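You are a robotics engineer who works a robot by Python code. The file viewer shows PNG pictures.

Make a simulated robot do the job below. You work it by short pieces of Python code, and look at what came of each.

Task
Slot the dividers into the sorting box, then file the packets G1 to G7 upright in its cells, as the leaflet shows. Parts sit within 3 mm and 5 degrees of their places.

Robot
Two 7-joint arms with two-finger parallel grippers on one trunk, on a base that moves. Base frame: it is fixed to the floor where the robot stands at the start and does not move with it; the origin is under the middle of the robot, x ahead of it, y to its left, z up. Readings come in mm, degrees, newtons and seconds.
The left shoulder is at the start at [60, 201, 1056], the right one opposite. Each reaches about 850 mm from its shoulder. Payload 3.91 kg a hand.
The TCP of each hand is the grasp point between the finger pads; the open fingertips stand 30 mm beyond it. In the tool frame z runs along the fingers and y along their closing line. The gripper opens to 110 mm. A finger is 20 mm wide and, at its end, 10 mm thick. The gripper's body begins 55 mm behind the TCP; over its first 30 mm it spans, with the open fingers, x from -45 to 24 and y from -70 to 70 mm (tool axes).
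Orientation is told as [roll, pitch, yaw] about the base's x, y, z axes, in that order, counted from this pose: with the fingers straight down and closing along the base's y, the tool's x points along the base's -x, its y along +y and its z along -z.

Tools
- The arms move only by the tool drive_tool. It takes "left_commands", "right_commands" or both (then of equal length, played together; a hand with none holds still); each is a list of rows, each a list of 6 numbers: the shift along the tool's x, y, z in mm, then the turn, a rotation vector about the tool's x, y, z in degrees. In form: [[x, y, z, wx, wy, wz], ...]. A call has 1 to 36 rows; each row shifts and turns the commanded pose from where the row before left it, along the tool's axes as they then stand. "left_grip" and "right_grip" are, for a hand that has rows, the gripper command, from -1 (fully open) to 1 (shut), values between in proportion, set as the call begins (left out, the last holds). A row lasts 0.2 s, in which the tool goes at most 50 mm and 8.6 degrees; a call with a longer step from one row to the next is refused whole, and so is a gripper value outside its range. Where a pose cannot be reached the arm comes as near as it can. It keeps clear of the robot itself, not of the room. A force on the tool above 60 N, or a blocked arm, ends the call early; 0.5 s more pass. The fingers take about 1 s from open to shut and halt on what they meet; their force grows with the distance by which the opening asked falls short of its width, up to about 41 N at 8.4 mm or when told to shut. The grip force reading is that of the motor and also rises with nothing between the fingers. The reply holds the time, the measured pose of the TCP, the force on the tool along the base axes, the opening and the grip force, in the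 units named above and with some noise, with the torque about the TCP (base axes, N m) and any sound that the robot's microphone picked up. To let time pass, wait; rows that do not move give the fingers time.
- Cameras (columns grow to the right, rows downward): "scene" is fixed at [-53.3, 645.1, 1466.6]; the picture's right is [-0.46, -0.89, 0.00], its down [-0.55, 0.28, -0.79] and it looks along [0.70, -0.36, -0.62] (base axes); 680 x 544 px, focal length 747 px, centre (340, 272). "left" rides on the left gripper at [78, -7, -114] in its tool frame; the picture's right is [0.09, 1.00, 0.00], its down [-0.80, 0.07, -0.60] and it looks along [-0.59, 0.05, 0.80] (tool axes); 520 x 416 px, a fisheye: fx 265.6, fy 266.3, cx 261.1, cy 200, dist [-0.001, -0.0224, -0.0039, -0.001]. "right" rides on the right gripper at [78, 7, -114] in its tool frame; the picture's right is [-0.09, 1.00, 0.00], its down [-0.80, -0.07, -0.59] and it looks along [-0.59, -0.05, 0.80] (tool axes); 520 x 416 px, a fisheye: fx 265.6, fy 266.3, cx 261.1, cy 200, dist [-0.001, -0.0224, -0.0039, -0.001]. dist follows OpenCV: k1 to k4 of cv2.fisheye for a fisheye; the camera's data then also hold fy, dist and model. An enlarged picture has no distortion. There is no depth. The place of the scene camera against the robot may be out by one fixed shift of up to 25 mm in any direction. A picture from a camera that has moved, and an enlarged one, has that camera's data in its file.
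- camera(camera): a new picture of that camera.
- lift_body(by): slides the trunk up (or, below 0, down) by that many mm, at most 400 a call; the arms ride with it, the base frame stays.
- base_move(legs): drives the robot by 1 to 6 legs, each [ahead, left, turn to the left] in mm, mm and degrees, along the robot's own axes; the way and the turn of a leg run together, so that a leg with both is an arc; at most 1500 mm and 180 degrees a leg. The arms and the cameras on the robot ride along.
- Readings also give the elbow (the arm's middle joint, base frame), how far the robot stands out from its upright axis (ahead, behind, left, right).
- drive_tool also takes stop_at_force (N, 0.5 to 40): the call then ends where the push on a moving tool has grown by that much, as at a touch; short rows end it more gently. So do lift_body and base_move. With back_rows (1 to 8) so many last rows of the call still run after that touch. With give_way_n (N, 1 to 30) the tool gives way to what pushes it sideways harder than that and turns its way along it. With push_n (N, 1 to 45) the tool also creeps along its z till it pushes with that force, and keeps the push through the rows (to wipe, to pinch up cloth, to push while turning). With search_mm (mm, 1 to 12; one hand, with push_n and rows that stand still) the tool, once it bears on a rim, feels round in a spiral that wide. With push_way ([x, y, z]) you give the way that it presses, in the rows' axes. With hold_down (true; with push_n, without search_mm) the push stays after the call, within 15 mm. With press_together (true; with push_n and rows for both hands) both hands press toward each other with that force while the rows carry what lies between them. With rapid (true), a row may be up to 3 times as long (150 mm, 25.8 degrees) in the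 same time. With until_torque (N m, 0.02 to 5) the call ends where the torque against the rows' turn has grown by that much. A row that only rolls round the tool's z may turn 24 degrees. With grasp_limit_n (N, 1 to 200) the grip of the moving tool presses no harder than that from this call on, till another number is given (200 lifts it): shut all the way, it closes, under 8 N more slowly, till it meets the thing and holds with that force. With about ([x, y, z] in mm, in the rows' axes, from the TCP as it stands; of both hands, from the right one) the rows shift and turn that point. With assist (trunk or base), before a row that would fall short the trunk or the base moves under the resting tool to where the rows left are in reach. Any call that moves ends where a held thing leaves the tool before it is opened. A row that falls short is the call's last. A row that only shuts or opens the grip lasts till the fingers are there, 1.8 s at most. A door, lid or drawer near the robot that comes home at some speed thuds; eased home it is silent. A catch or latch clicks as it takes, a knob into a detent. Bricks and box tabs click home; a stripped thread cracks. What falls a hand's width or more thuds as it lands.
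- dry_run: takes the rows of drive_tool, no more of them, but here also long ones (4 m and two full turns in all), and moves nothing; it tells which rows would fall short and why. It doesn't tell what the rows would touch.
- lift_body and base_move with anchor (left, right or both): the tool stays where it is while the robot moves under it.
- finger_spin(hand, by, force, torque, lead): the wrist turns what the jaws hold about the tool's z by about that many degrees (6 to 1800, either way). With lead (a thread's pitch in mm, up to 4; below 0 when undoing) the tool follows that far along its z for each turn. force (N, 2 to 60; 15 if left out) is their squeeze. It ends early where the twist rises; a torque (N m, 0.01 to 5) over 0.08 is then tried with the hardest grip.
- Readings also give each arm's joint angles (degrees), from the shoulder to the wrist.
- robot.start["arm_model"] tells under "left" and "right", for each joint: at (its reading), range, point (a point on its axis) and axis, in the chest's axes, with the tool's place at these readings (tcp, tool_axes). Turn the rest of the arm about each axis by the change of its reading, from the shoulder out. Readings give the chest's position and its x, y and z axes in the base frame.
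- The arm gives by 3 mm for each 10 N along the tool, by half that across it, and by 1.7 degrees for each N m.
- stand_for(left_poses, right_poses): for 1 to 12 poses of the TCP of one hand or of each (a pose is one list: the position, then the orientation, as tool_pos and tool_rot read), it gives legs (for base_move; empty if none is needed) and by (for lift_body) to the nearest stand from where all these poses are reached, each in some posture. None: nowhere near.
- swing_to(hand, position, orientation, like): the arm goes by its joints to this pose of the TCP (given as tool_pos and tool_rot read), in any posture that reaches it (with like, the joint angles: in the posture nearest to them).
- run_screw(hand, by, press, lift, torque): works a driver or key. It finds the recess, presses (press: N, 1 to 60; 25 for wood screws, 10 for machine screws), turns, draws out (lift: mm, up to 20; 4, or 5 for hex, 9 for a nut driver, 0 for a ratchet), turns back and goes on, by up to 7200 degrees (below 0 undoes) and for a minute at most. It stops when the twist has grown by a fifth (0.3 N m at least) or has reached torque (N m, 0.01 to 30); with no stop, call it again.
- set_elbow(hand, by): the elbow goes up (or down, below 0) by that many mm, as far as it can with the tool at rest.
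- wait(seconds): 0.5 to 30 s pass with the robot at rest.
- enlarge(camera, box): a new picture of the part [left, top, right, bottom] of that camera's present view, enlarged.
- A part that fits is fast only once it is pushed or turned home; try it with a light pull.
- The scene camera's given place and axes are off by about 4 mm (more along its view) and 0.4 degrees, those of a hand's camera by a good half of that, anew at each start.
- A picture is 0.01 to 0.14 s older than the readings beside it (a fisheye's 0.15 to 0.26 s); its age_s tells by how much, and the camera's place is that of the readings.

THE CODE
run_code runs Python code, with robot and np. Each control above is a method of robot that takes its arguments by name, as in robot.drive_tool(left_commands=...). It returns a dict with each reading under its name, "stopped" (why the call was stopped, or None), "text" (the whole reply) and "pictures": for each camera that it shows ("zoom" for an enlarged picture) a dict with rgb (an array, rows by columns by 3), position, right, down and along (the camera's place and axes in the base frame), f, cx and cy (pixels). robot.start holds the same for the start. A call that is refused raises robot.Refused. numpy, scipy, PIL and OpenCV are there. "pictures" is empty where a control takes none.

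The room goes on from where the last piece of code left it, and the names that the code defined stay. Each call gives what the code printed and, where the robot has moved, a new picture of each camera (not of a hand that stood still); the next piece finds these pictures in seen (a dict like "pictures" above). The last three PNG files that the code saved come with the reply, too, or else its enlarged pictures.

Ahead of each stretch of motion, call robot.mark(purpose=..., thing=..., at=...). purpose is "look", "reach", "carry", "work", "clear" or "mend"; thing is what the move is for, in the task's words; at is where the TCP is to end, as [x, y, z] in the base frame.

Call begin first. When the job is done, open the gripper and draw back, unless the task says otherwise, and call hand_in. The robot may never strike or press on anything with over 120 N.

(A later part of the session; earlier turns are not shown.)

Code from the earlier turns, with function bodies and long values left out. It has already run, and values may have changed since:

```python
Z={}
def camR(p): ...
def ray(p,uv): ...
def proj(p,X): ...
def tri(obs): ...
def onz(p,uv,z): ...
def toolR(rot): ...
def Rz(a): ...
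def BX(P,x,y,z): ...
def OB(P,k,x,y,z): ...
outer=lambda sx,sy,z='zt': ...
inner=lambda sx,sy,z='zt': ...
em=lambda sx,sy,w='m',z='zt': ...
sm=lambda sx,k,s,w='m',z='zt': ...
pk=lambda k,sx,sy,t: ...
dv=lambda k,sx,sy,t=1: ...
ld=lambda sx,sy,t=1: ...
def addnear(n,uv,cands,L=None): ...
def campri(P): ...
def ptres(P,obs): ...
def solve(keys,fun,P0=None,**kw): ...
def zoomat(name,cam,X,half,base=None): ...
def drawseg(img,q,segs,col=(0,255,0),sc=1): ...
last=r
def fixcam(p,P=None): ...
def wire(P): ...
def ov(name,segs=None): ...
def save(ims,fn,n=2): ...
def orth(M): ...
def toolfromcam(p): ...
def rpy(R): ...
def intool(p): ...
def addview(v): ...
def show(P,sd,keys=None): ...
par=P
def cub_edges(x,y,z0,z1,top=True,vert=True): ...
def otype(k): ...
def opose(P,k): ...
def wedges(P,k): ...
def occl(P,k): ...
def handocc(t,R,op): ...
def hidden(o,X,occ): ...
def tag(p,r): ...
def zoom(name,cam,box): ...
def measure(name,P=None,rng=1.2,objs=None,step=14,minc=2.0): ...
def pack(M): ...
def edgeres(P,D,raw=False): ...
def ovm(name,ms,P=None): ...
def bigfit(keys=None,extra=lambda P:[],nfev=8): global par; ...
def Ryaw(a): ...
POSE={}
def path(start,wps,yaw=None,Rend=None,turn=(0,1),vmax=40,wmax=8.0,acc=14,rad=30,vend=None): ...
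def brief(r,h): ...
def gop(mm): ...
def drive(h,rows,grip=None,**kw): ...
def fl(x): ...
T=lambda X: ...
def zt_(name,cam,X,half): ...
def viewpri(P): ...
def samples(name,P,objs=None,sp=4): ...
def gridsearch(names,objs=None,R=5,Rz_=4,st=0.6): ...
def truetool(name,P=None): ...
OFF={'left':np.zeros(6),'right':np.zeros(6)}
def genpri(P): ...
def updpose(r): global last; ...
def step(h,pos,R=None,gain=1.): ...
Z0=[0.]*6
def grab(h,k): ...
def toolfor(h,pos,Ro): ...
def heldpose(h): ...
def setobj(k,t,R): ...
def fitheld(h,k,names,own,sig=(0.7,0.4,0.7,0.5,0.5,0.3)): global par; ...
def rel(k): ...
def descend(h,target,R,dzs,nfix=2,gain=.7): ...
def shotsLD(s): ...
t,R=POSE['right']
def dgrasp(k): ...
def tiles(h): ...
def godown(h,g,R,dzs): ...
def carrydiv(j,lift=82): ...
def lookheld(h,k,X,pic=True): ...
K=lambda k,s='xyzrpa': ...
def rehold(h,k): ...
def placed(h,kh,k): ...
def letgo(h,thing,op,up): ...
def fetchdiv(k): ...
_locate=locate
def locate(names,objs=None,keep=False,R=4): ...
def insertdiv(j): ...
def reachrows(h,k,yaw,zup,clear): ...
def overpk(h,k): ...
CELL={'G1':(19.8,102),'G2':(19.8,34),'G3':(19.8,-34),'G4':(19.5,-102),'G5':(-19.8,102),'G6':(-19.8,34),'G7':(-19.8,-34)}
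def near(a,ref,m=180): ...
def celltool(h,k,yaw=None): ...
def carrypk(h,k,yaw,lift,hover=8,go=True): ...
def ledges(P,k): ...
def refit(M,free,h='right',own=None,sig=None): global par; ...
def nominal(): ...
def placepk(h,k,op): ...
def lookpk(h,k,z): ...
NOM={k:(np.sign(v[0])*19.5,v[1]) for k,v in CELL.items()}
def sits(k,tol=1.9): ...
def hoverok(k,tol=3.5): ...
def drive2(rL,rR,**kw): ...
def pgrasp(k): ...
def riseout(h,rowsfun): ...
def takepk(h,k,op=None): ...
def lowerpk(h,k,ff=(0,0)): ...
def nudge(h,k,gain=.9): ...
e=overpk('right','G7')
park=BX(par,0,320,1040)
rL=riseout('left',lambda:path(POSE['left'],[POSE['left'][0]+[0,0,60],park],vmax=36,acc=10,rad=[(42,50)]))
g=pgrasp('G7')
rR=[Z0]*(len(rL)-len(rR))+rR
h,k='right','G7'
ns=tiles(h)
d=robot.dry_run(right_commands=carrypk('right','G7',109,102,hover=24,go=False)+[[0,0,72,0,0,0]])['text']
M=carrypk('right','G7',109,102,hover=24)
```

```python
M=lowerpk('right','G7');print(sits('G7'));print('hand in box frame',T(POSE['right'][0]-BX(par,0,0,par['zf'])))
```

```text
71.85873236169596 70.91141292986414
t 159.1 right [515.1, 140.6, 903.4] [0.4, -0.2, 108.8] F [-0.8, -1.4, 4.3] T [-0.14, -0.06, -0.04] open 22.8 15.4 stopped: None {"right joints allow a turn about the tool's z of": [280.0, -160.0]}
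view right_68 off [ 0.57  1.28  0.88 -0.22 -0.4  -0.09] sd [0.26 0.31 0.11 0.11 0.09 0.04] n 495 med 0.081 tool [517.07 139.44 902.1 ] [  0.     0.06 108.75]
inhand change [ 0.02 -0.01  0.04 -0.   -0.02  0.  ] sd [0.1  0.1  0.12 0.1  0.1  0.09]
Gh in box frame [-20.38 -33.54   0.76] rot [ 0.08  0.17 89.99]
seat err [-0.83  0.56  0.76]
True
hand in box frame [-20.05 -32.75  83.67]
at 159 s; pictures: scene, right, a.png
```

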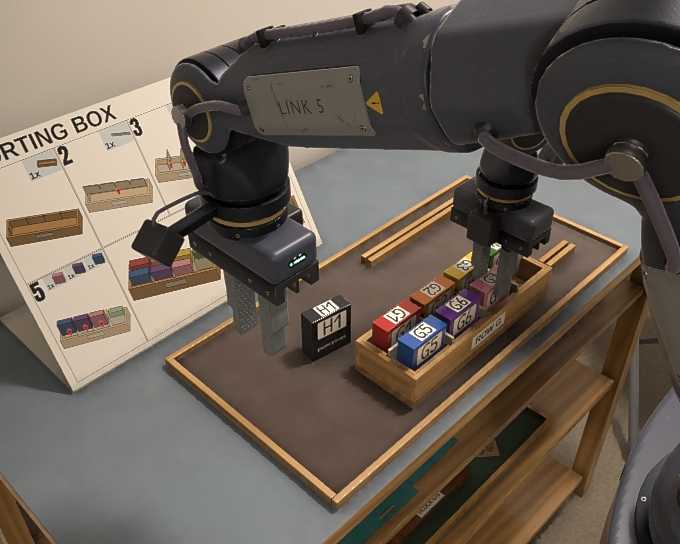

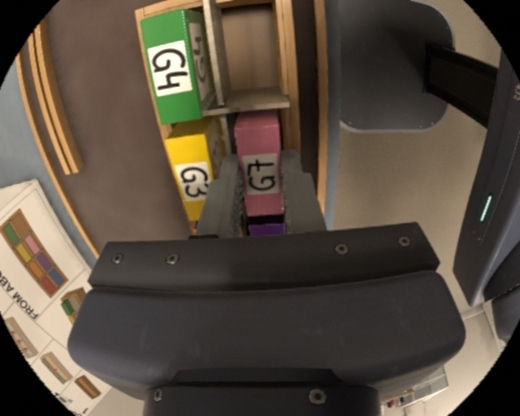

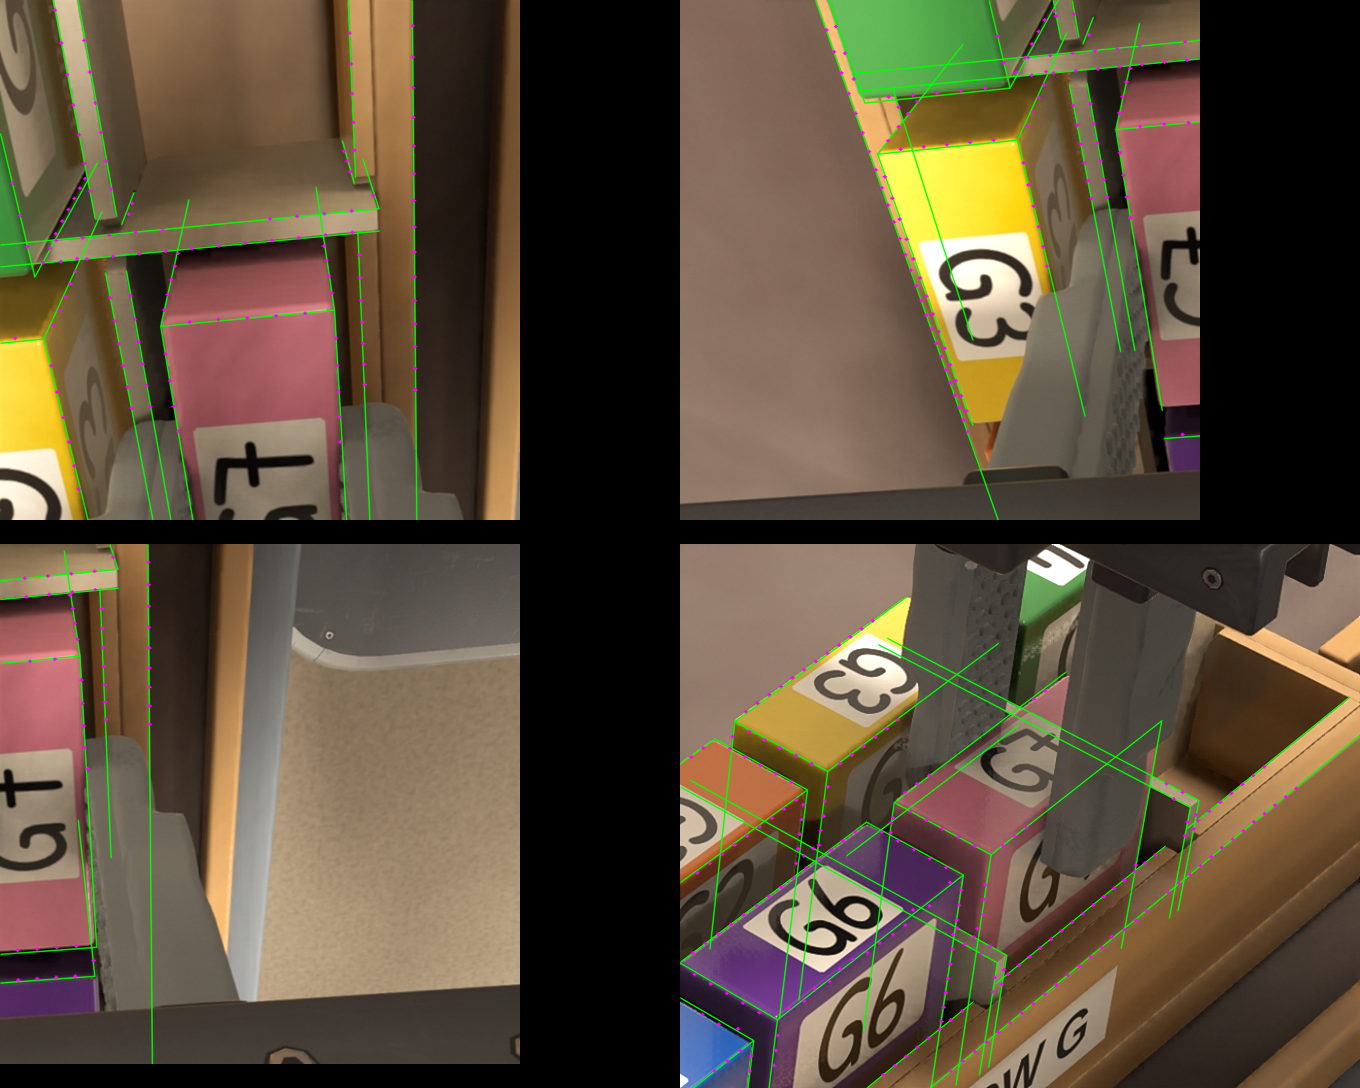

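```python
M=placepk('right','G7',29);print('hand in box frame',T(POSE['right'][0]-BX(par,0,0,par['zf'])))
assert 27<last['right_opening']<31
park=BX(par,10,-90,1060);robot.mark(purpose='clear',thing='packet G7',at=fl(park))
R=POSE['right'][1]
drive('right',[[float(a) for a in np.r_[R.T@[0,0,d],0,0,0]] for d in(3,7,12,14)])
rR=path(POSE['right'],[POSE['right'][0]+[0,0,30],park],yaw=par['ba'],vmax=36,acc=14,rad=30)
r=drive2([Z0]*len(rR),rR,left_grip=-1,right_grip=-1)
ns=tiles('right')
for i,y in enumerate((-102,-34,34,102)):
    zt_('fin%d'%i,'right',BX(par,0,y,875),48);ns.append('fin%d'%i)
locate(ns)
ss=[]
for i,y in enumerate((-100,0,100)):
    zt_('fs%d'%i,'scene',BX(par,0,y,865),57);ss.append('fs%d'%i)
GB=['G%db'%i for i in range(1,8)];DV=['Lb','Dleft','Dmid','Dright']
M=refit({n:None for n in ns+ss},K('b','xya')+K('H1','xya')+sum([K(k) for k in GB+DV],[]))
for k in GB+DV: rel(k)
print('box',par['bx'],par['by'],par['ba'],'H1',par['H1x'],par['H1y'],par['H1a'])
zt_('all','scene',BX(par,0,0,865),112);zt_('all2','right',BX(par,0,0,875),125)
save([Z['all']['rgb'],Z['all2']['rgb']],'b.png');save([ovm('fin%d'%i,M['fin%d'%i]) for i in range(4)],'a.png')
```

```text
t 160.7 right [516.6, 139.6, 903.0] [0.6, -0.2, 108.9] F [-0.1, -0.6, -0.1] T [0.01, 0.02, 0.02] open 33.9 0.1 stopped: None {'left_mean force': [-0.11, 0.17, 0.0], 'right_mean force': [-0.23, 0.0, 0.13], "right joints allow a turn about the tool's z of": [280.0, -160.0]}
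view right_69 off [ 0.41 -0.24 -0.66  0.   -0.41 -0.08] sd [0.22 0.24 0.1  0.08 0.08 0.03] n 586 med 0.105 tool [517.72 139.39 902.33] [  0.19  -0.16 108.82]
med 0.061 bx-0.33 by+0.53 Lbx-0.60 Lby+1.41 Drighty+0.44 G7bx-0.23 G7by+0.56
G7b in box frame [-20.18 -33.43   0.  ] rot [ 0.    0.   89.94]
hand in box frame [-19.28 -32.98  83.58]
Traceback (most recent call last):
  File "code58", line 3, in <module>
    assert 27<last['right_opening']<31
           ^^^^^^^^^^^^^^^^^^^^^^^^^^^
AssertionError
at 161 s; pictures: scene, right, 753_zoom.png, 754_zoom.png, 756_zoom.png
```

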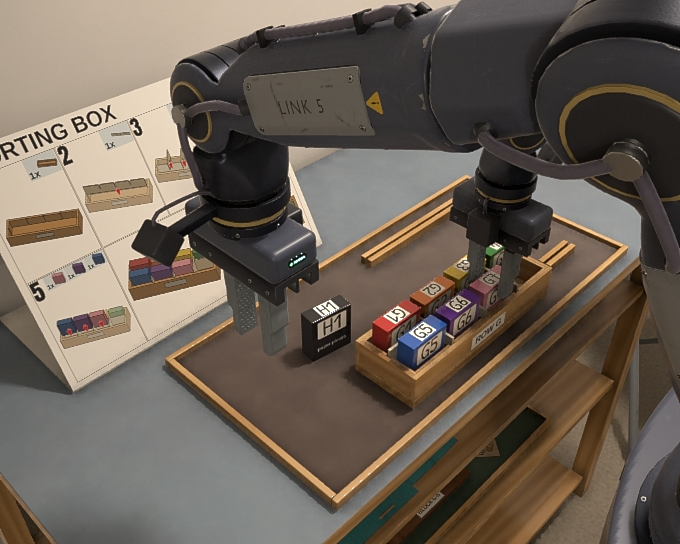

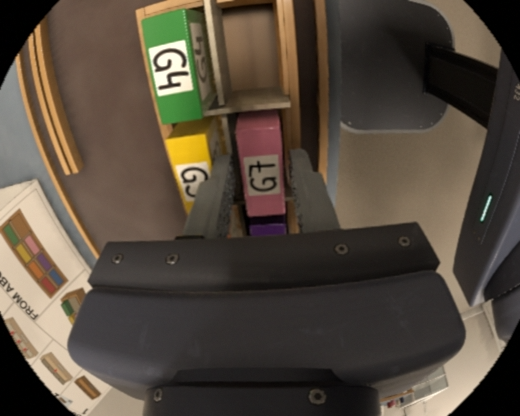

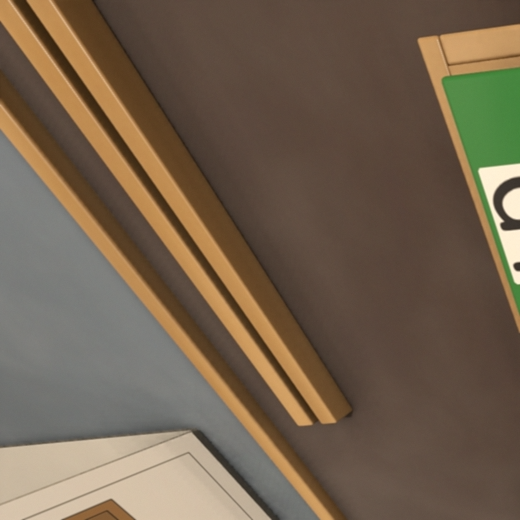

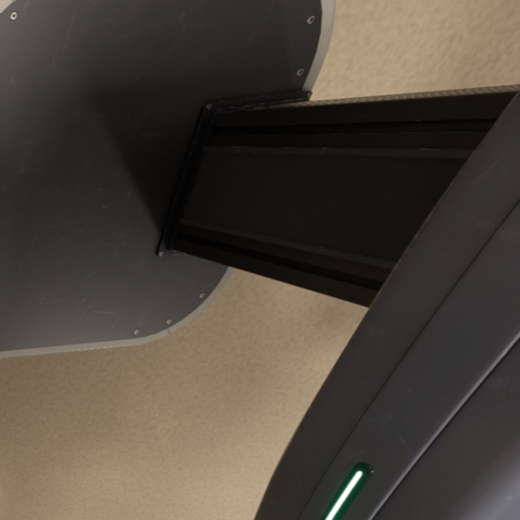

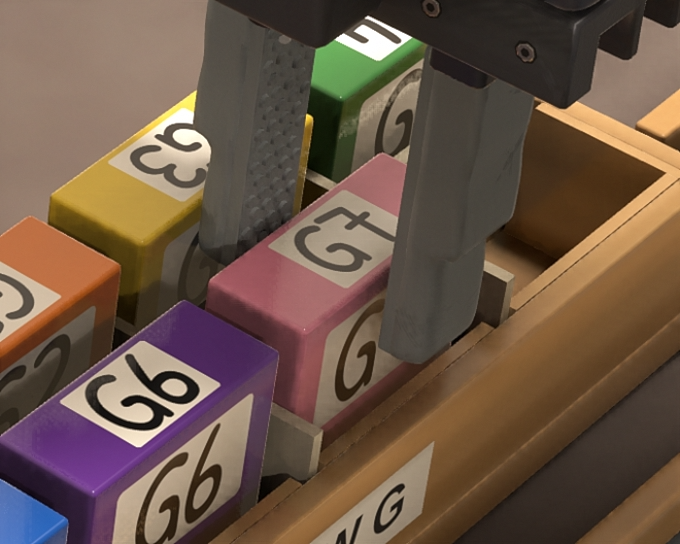

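```python
M=refit(M,K('G3b'));rel('G3b')
park=BX(par,10,-90,1060);robot.mark(purpose='clear',thing='packet G7',at=fl(park))
R=POSE['right'][1]
drive('right',[[float(a) for a in np.r_[R.T@Rz(par['ba'])@np.array(d),0,0,0]] for d in([-2.2,0,1],[-.3,0,4],[0,0,8],[0,0,12],[0,0,12])])
assert last['stopped'] is None
rR=path(POSE['right'],[POSE['right'][0]+[0,0,30],park],yaw=par['ba'],vmax=36,acc=14,rad=30)
r=drive2([Z0]*len(rR),rR,left_grip=-1,right_grip=-1)
ns=tiles('right')
for i,y in enumerate((-102,-34,34,102)):
    zt_('fin%d'%i,'right',BX(par,0,y,875),48);ns.append('fin%d'%i)
locate(ns)
ss=[]
for i,y in enumerate((-100,0,100)):
    zt_('fs%d'%i,'scene',BX(par,0,y,865),57);ss.append('fs%d'%i)
GB=['G%db'%i for i in range(1,8)];DV=['Lb','Dleft','Dmid','Dright']
M=refit({n:None for n in ns+ss},K('b','xya')+K('H1','xya')+sum([K(k) for k in GB+DV],[]))
for k in GB+DV: rel(k)
print('box',par['bx'],par['by'],par['ba'],'H1',par['H1x'],par['H1y'],par['H1a'])
zt_('all','scene',BX(par,0,0,865),112);zt_('all2','right',BX(par,0,0,875),125)
save([Z['all']['rgb'],Z['all2']['rgb']],'b.png');save([ovm('fin%d'%i,M['fin%d'%i]) for i in range(4)],'a.png')
```

```text
med 0.063 G3bx-0.46 G3br+0.43 G3ba-0.21
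G3b in box frame [ 19.27 -33.13  -0.12] rot [ 0.43 -0.07 90.15]
t 162.0 right [513.3, 136.9, 939.5] [0.2, -0.6, 109.0] F [-0.4, -0.6, -0.1] T [-0.01, -0.02, 0.02] open 30.0 0.1 stopped: None {"right joints allow a turn about the tool's z of": [280.0, -160.0]}
t 165.0 left [417.8, 479.9, 1039.1] [0.2, -0.8, -71.1] F [-0.2, -0.2, 0.0] T [-0.03, 0.0, -0.02] open 109.8 0.1 stopped: None {"left joints allow a turn about the tool's z of": [90.0, -270.0], "right joints allow a turn about the tool's z of": [200.0, -230.0]}
t 165.0 right [564.8, 96.6, 1062.2] [0.0, 0.0, 19.3] F [0.3, -0.2, -0.5] T [-0.03, 0.0, 0.01] open 110.0 0.0 stopped: None {"left joints allow a turn about the tool's z of": [90.0, -270.0], "right joints allow a turn about the tool's z of": [200.0, -230.0]}
view right_71 off [-5.12  3.25 -3.38 -0.09 -0.58 -0.08] sd [0.4  0.33 0.15 0.06 0.07 0.02] n 1752 med 0.301 tool [ 562.27   98.33 1056.75] [-0.26 -0.58 19.16]
med 0.160 by-0.40 H1y+0.82 H1a-0.21 G1bx+0.57 G1by-0.44 G1bz-0.78 G1br+0.36 G2bx+1.05 G2by-0.24 G2bz-0.88 G2br-0.48 G2ba+0.30 G3bx+0.52 G3by-0.52 G4bx+0.38 G4by-0.65 G4bz-0.21 G4ba-0.27 G5bx-0.30 G5bz-0.60 G5br-0.49 G5ba-0.28 G6by-0.40 G6bz-0.50 G6bp+0.32 G6ba+0.56 G7bx+0.37 G7by-0.22 G7bp+0.26 Lby-0.85 Dlefty-0.42 Dleftz-0.80 Dleftp+0.33 Dlefta-0.52 Dmidy-0.37 Dmidz-0.38 Dmidp+0.38 Dmida-0.52 Drightx-0.38 Drighty-0.28 Drightp+0.37 Drighta-0.65
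G1b in box frame [ 20.11 100.42  -0.78] rot [ 0.36 -0.02 90.24]
G2b in box frame [19.96 33.48 -0.88] rot [-0.48  0.18 89.93]
G3b in box frame [ 19.64 -33.39  -0.32] rot [ 0.56 -0.06 90.16]
G4b in box frame [  19.41 -101.79   -0.21] rot [-0.09  0.16 89.99]
G5b in box frame [-20.03 101.74  -0.6 ] rot [ -0.49  -0.04 -90.07]
G6b in box frame [-19.3   33.72  -0.5 ] rot [ 0.09  0.32 90.46]
G7b in box frame [-19.86 -33.35  -0.09] rot [-0.03  0.26 89.86]
Lb in box frame [-0.16 -0.06  0.05] rot [ 0.19 -0.04 90.01]
Dleft in box frame [-0.39 67.07 -0.8 ] rot [ 0.09  0.33 -0.86]
Dmid in box frame [-0.15 -0.69 -0.38] rot [ 0.06  0.38 -0.51]
Dright in box frame [ -0.43 -68.37   0.07] rot [ 0.17  0.37 -0.73]
box 524.9903417181052 177.02484525728914 19.254198395475797 H1 573.0860112433421 342.6964076483122 100.13693367359792
at 165 s; pictures: scene, right, left, b.png, a.png
```

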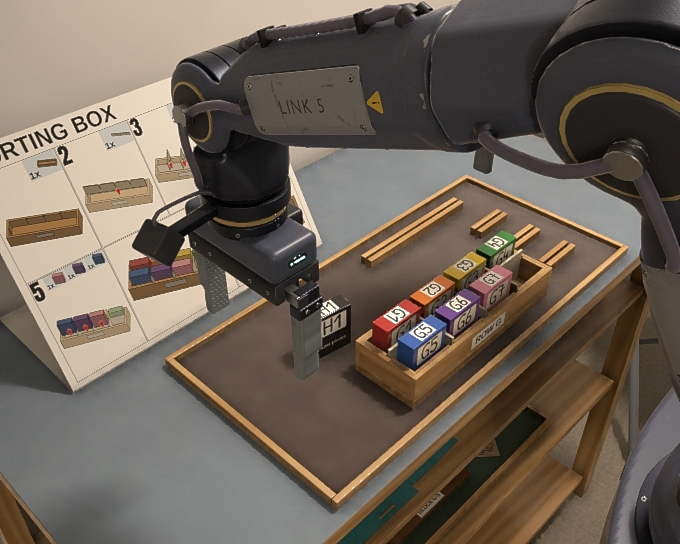

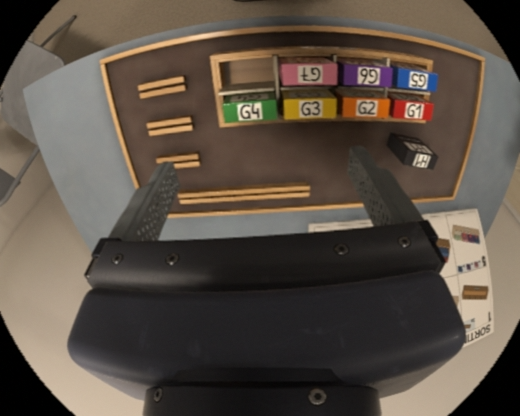

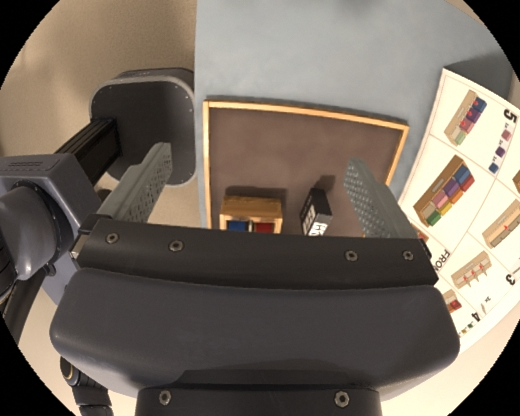

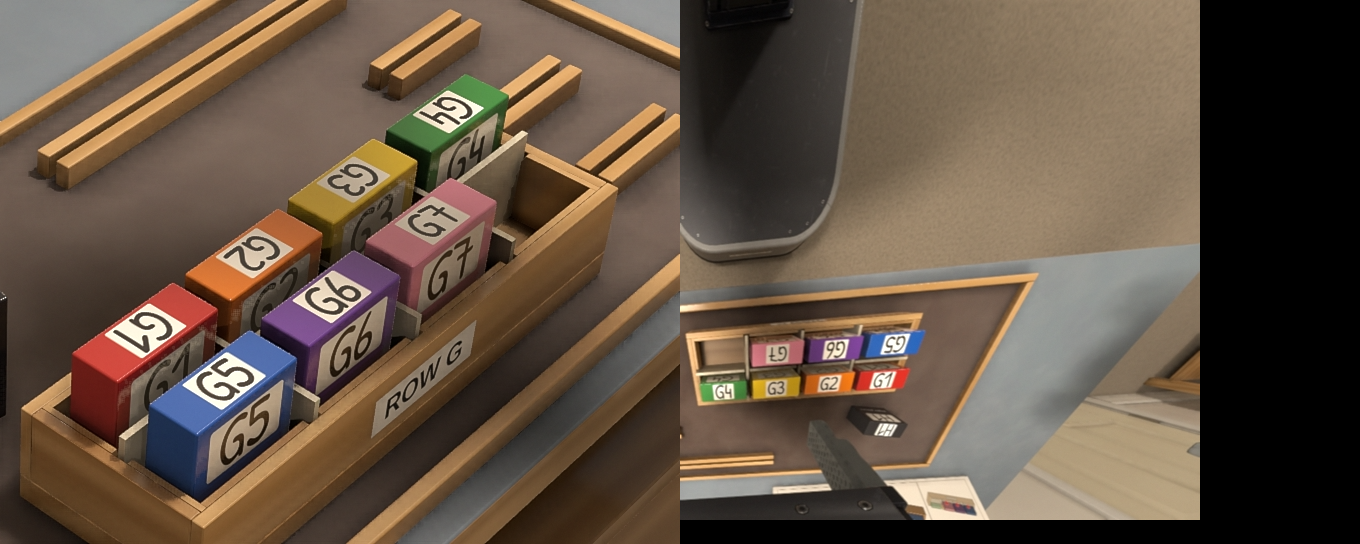

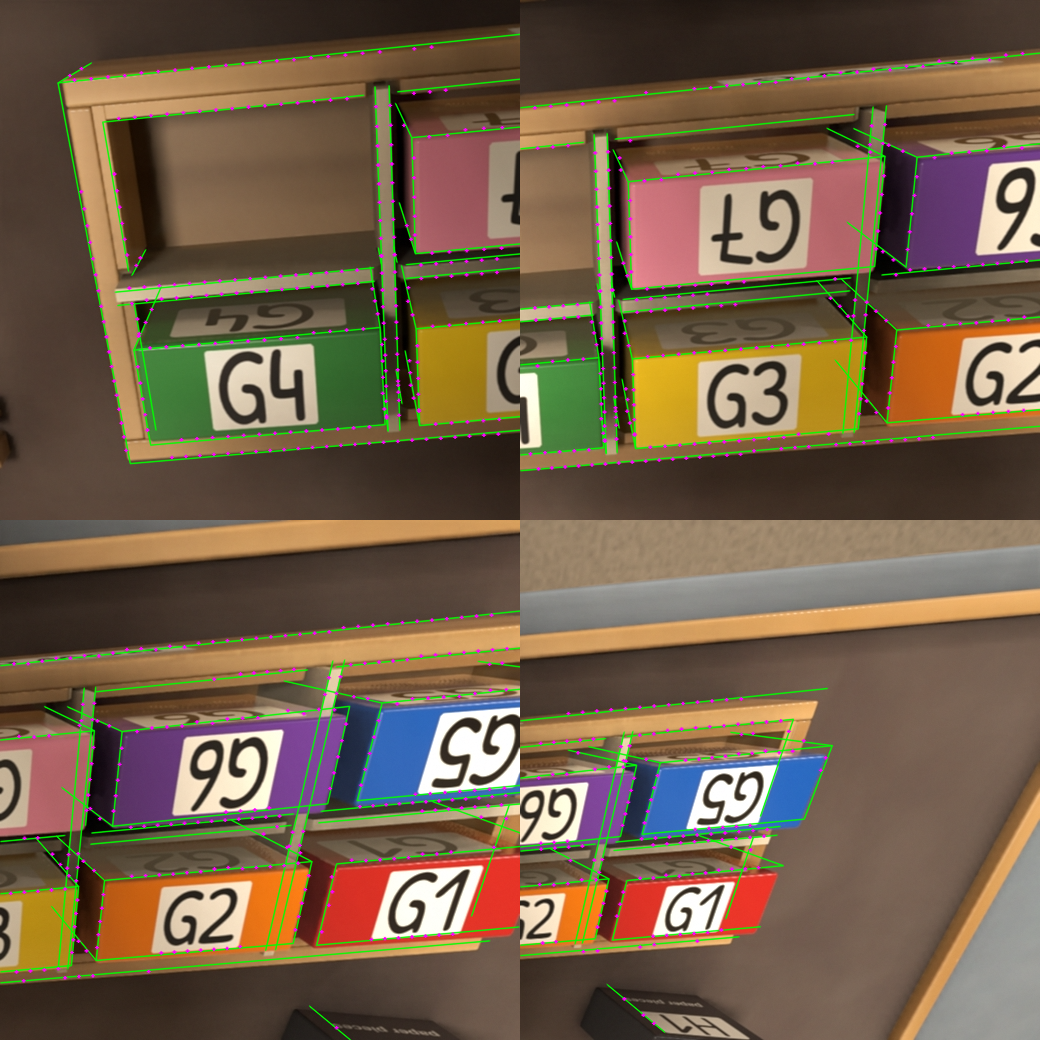

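```python
nominal()
for k in GB: par[k+'r']=par[k+'p']=0.;par[k+'z']=par['zf']
OFF['right']=np.array([0,0,2.,0,0,-.1]);_locate(ns,keep=False,R=5)
for it in range(2): M=refit({n:None for n in ns+ss},K('b','xya')+K('H1','xya')+sum([K(k) for k in GB+DV],[]))
for k in GB:
    to,Ro=opose(par,k);e=T(to+Ro@[0,0,33]-BX(par,*NOM[k[:2]],par['zf']+33));print(k,e,'%.1f'%np.linalg.norm(e),'rot',fl([par[k+'r'],par[k+'p'],near(par[k+'a']-par['ba']-90,0)]))
for k in DV: rel(k)
print('box',par['bx'],par['by'],par['ba'],'H1',par['H1x'],par['H1y'],par['H1a'])
save([ovm('fin%d'%i,M['fin%d'%i]) for i in range(4)],'a.png')
```

```text
view right_71 off [-4.01  0.29 -2.75  0.33 -0.37  0.05] sd [0.39 0.28 0.15 0.05 0.07 0.02] n 1786 med 0.322 tool [ 562.94   96.39 1057.24] [ 0.21 -0.53 19.29]
med 0.174 H1x-0.78 H1y+0.34 G1bz-0.52 G1br+0.46 G2bx-0.72 G2by+0.24 G2bz-0.23 G2br+0.45 G2ba+0.36 G3bx+0.52 G3bz-0.34 G4bz-0.34 G5bx-0.53 G5by+0.30 G5br-0.55 G6bx-0.32 G6by+0.28 G6bz-0.23 G6bp+0.22 G7bx+0.54 G7bz-0.23 G7br-0.35 G7bp+0.24 G7ba-0.30 Lbz+0.20 Lbr-0.21 Dleftx-0.42 Dlefty-0.56 Dleftz-0.24 Dleftp+0.22 Dlefta-0.68 Dmidy-0.50 Dmidz-0.20 Dmidp+0.30 Dmida-0.40 Drighty-0.45 Drightr+0.24 Drightp+0.30 Drighta-0.59
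med 0.166 H1x-0.21 G1br+0.20 G2bx-0.33 G2bz-0.22 G2br+0.22 G3bx+0.48 G3br-0.32 G4bx-0.21 G4by-0.21 G4ba-0.22 G5bx-0.21 G5br-0.21 G7ba-0.34 Lby+0.20
G1b [ 0.76 -1.39 -0.63] 1.7 rot [0.7, -0.1, 0.4]
G2b [-0.06  0.02 -0.46] 0.5 rot [0.7, -0.2, 0.4]
G3b [ 0.96  0.45 -0.45] 1.1 rot [-0.3, 0.1, 0.1]
G4b [-0.23  0.12 -0.37] 0.4 rot [0.1, 0.2, -0.3]
G5b [-0.74  0.29 -0.16] 0.8 rot [-0.8, -0.1, -0.3]
G6b [ 0.01  0.24 -0.24] 0.3 rot [0.2, 0.3, 0.5]
G7b [ 0.09  0.66 -0.29] 0.7 rot [-0.3, 0.3, -0.8]
Lb in box frame [0.04 0.11 0.35] rot [-0.31 -0.05 90.04]
Dleft in box frame [-0.71 67.65 -0.29] rot [ 0.1   0.35 -0.76]
Dmid in box frame [-0.18 -0.53 -0.25] rot [ 0.03  0.44 -0.41]
Dright in box frame [ -0.36 -68.24  -0.07] rot [ 0.4   0.44 -0.61]
box 524.9906157563814 176.96623101016633 19.231480929687294 H1 572.1011358788844 343.0534774309298 100.21590048851081
at 165 s; pictures: a.png
```

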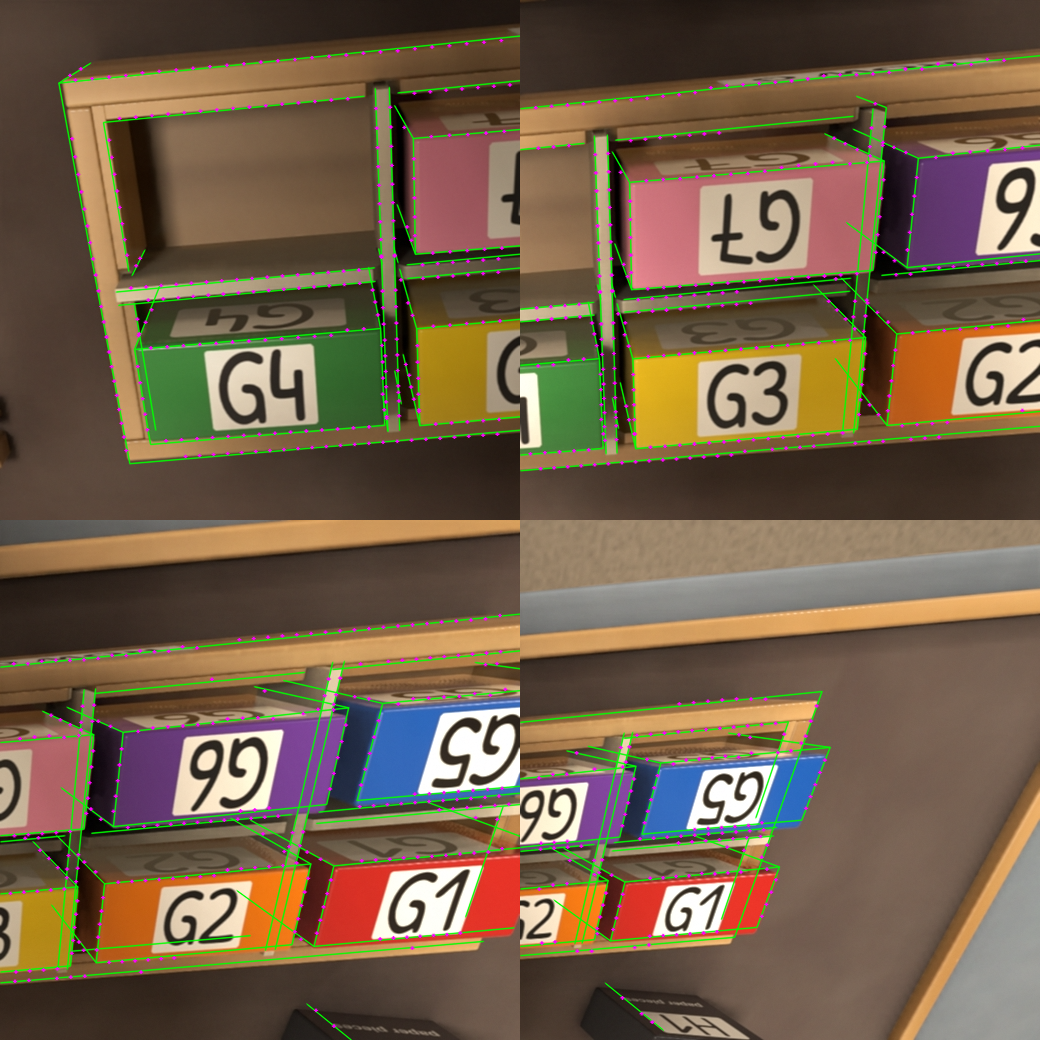

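```python
nominal()
for k in GB: par[k+'r']=par[k+'p']=0.;par[k+'z']=par['zf']
v=Z['fin0']['view'];vk=[v+'_%d'%i for i in range(6)]
O=[('fin0',(61,83),outer(-1,-1)),('fin0',(130,461),outer(1,-1)),('fin0',(107,123),inner(-1,-1)),('fin3',(297,181),outer(-1,1)),('fin3',(211,424),outer(1,1))]
par,sd=solve(vk,lambda P:np.r_[ptres(P,O).ravel()/.4,[P[q]/(8 if i<3 else .5) for i,q in enumerate(vk)]]);show(par,sd);print(np.linalg.norm(ptres(par,O),axis=1))
for it in range(2): M=refit({n:None for n in ns+ss},K('b','xya')+K('H1','xya')+sum([K(k) for k in GB+DV],[]))
print([round(par[q],2) for q in vk])
for k in GB:
    to,Ro=opose(par,k);e=T(to+Ro@[0,0,33]-BX(par,*NOM[k[:2]],par['zf']+33));print(k,e,'%.1f'%np.linalg.norm(e),'rot',fl([par[k+'r'],par[k+'p'],near(par[k+'a']-par['ba']-90,0)]))
for k in DV: rel(k)
print('box',par['bx'],par['by'],par['ba'],'H1',par['H1x'],par['H1y'],par['H1a'])
save([ovm('fin%d'%i,M['fin%d'%i]) for i in range(4)],'a.png')
```

```text
right_71_0 -2.45(1.97)  right_71_1 2.82(2.07)  right_71_2 0.55(1.10)  right_71_3 -0.30(0.33)  right_71_4 0.05(0.34)  right_71_5 0.63(0.09)
[0.38 0.27 0.15 0.18 0.23]
med 0.084 H1y-1.72 H1a+0.27 G1bx-0.33 G1by+0.49 G1ba-0.77 G2bx+0.25 G2by+0.47 G2br-0.26 G2ba-0.34 G3bx-0.54 G3by+0.33 G3br-0.35 G3ba+0.36 G4by+0.33 G4ba+0.42 G5bx+0.33 G5by+0.30 G6by+0.35 G6ba-0.36 G7bx+0.60 G7by-0.57 G7bz-0.86 G7br-0.62 Dleftx-0.42 Dlefty-0.28 Dlefta-0.40 Drightr+0.39
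med 0.086 H1y-0.42 G1ba-0.29 G2ba-0.26 G5br-0.30 G6ba-0.32 G7bx+0.24 G7br-0.27 G7ba+0.21 Lbx-0.21 Lbr+0.21 Dleftx-0.28 Dleftr+0.27 Drightr+0.20
[np.float64(-1.63), np.float64(0.74), np.float64(-1.04), np.float64(0.05), np.float64(0.05), np.float64(0.82)]
G1b [ 0.19 -0.78 -0.18] 0.8 rot [0.1, -0.1, -0.6]
G2b [-0.34  0.55 -0.1 ] 0.7 rot [-0.2, -0.1, -0.2]
G3b [ 0.51  0.97 -0.02] 1.1 rot [-0.4, 0.0, 0.4]
G4b [-0.07  0.37 -0.2 ] 0.4 rot [0.2, 0.2, 0.2]
G5b [-0.77  0.43  0.01] 0.9 rot [-0.4, -0.1, -0.5]
G6b [-0.16  0.52 -0.05] 0.5 rot [-0.0, 0.1, -0.2]
G7b [ 0.28 -0.25 -0.97] 1.0 rot [-0.9, 0.3, -0.6]
Lb in box frame [-0.26  0.    0.09] rot [ 0.25 -0.02 90.01]
Dleft in box frame [-0.77 68.08 -0.07] rot [ 0.35  0.1  -0.55]
Dmid in box frame [ 0.07 -0.24 -0.02] rot [0.07 0.03 0.08]
Dright in box frame [  0.09 -67.98   0.01] rot [ 0.59 -0.04  0.05]
box 525.0379831993245 176.98342956414953 19.233500493148448 H1 571.9247548428862 340.91219704715195 100.5666983108182
at 165 s; pictures: a.png
```

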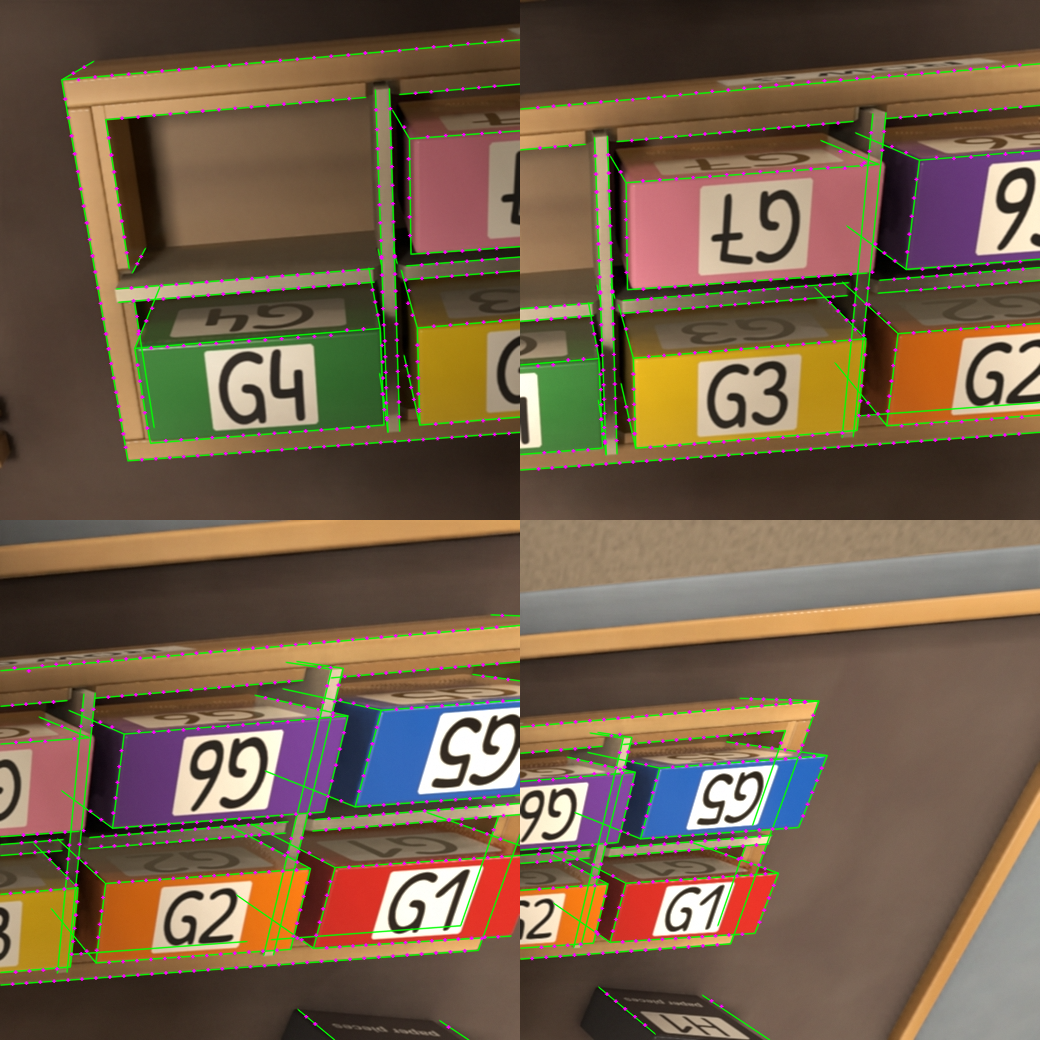

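Request:
hand_in()

```text
Handed in.
```

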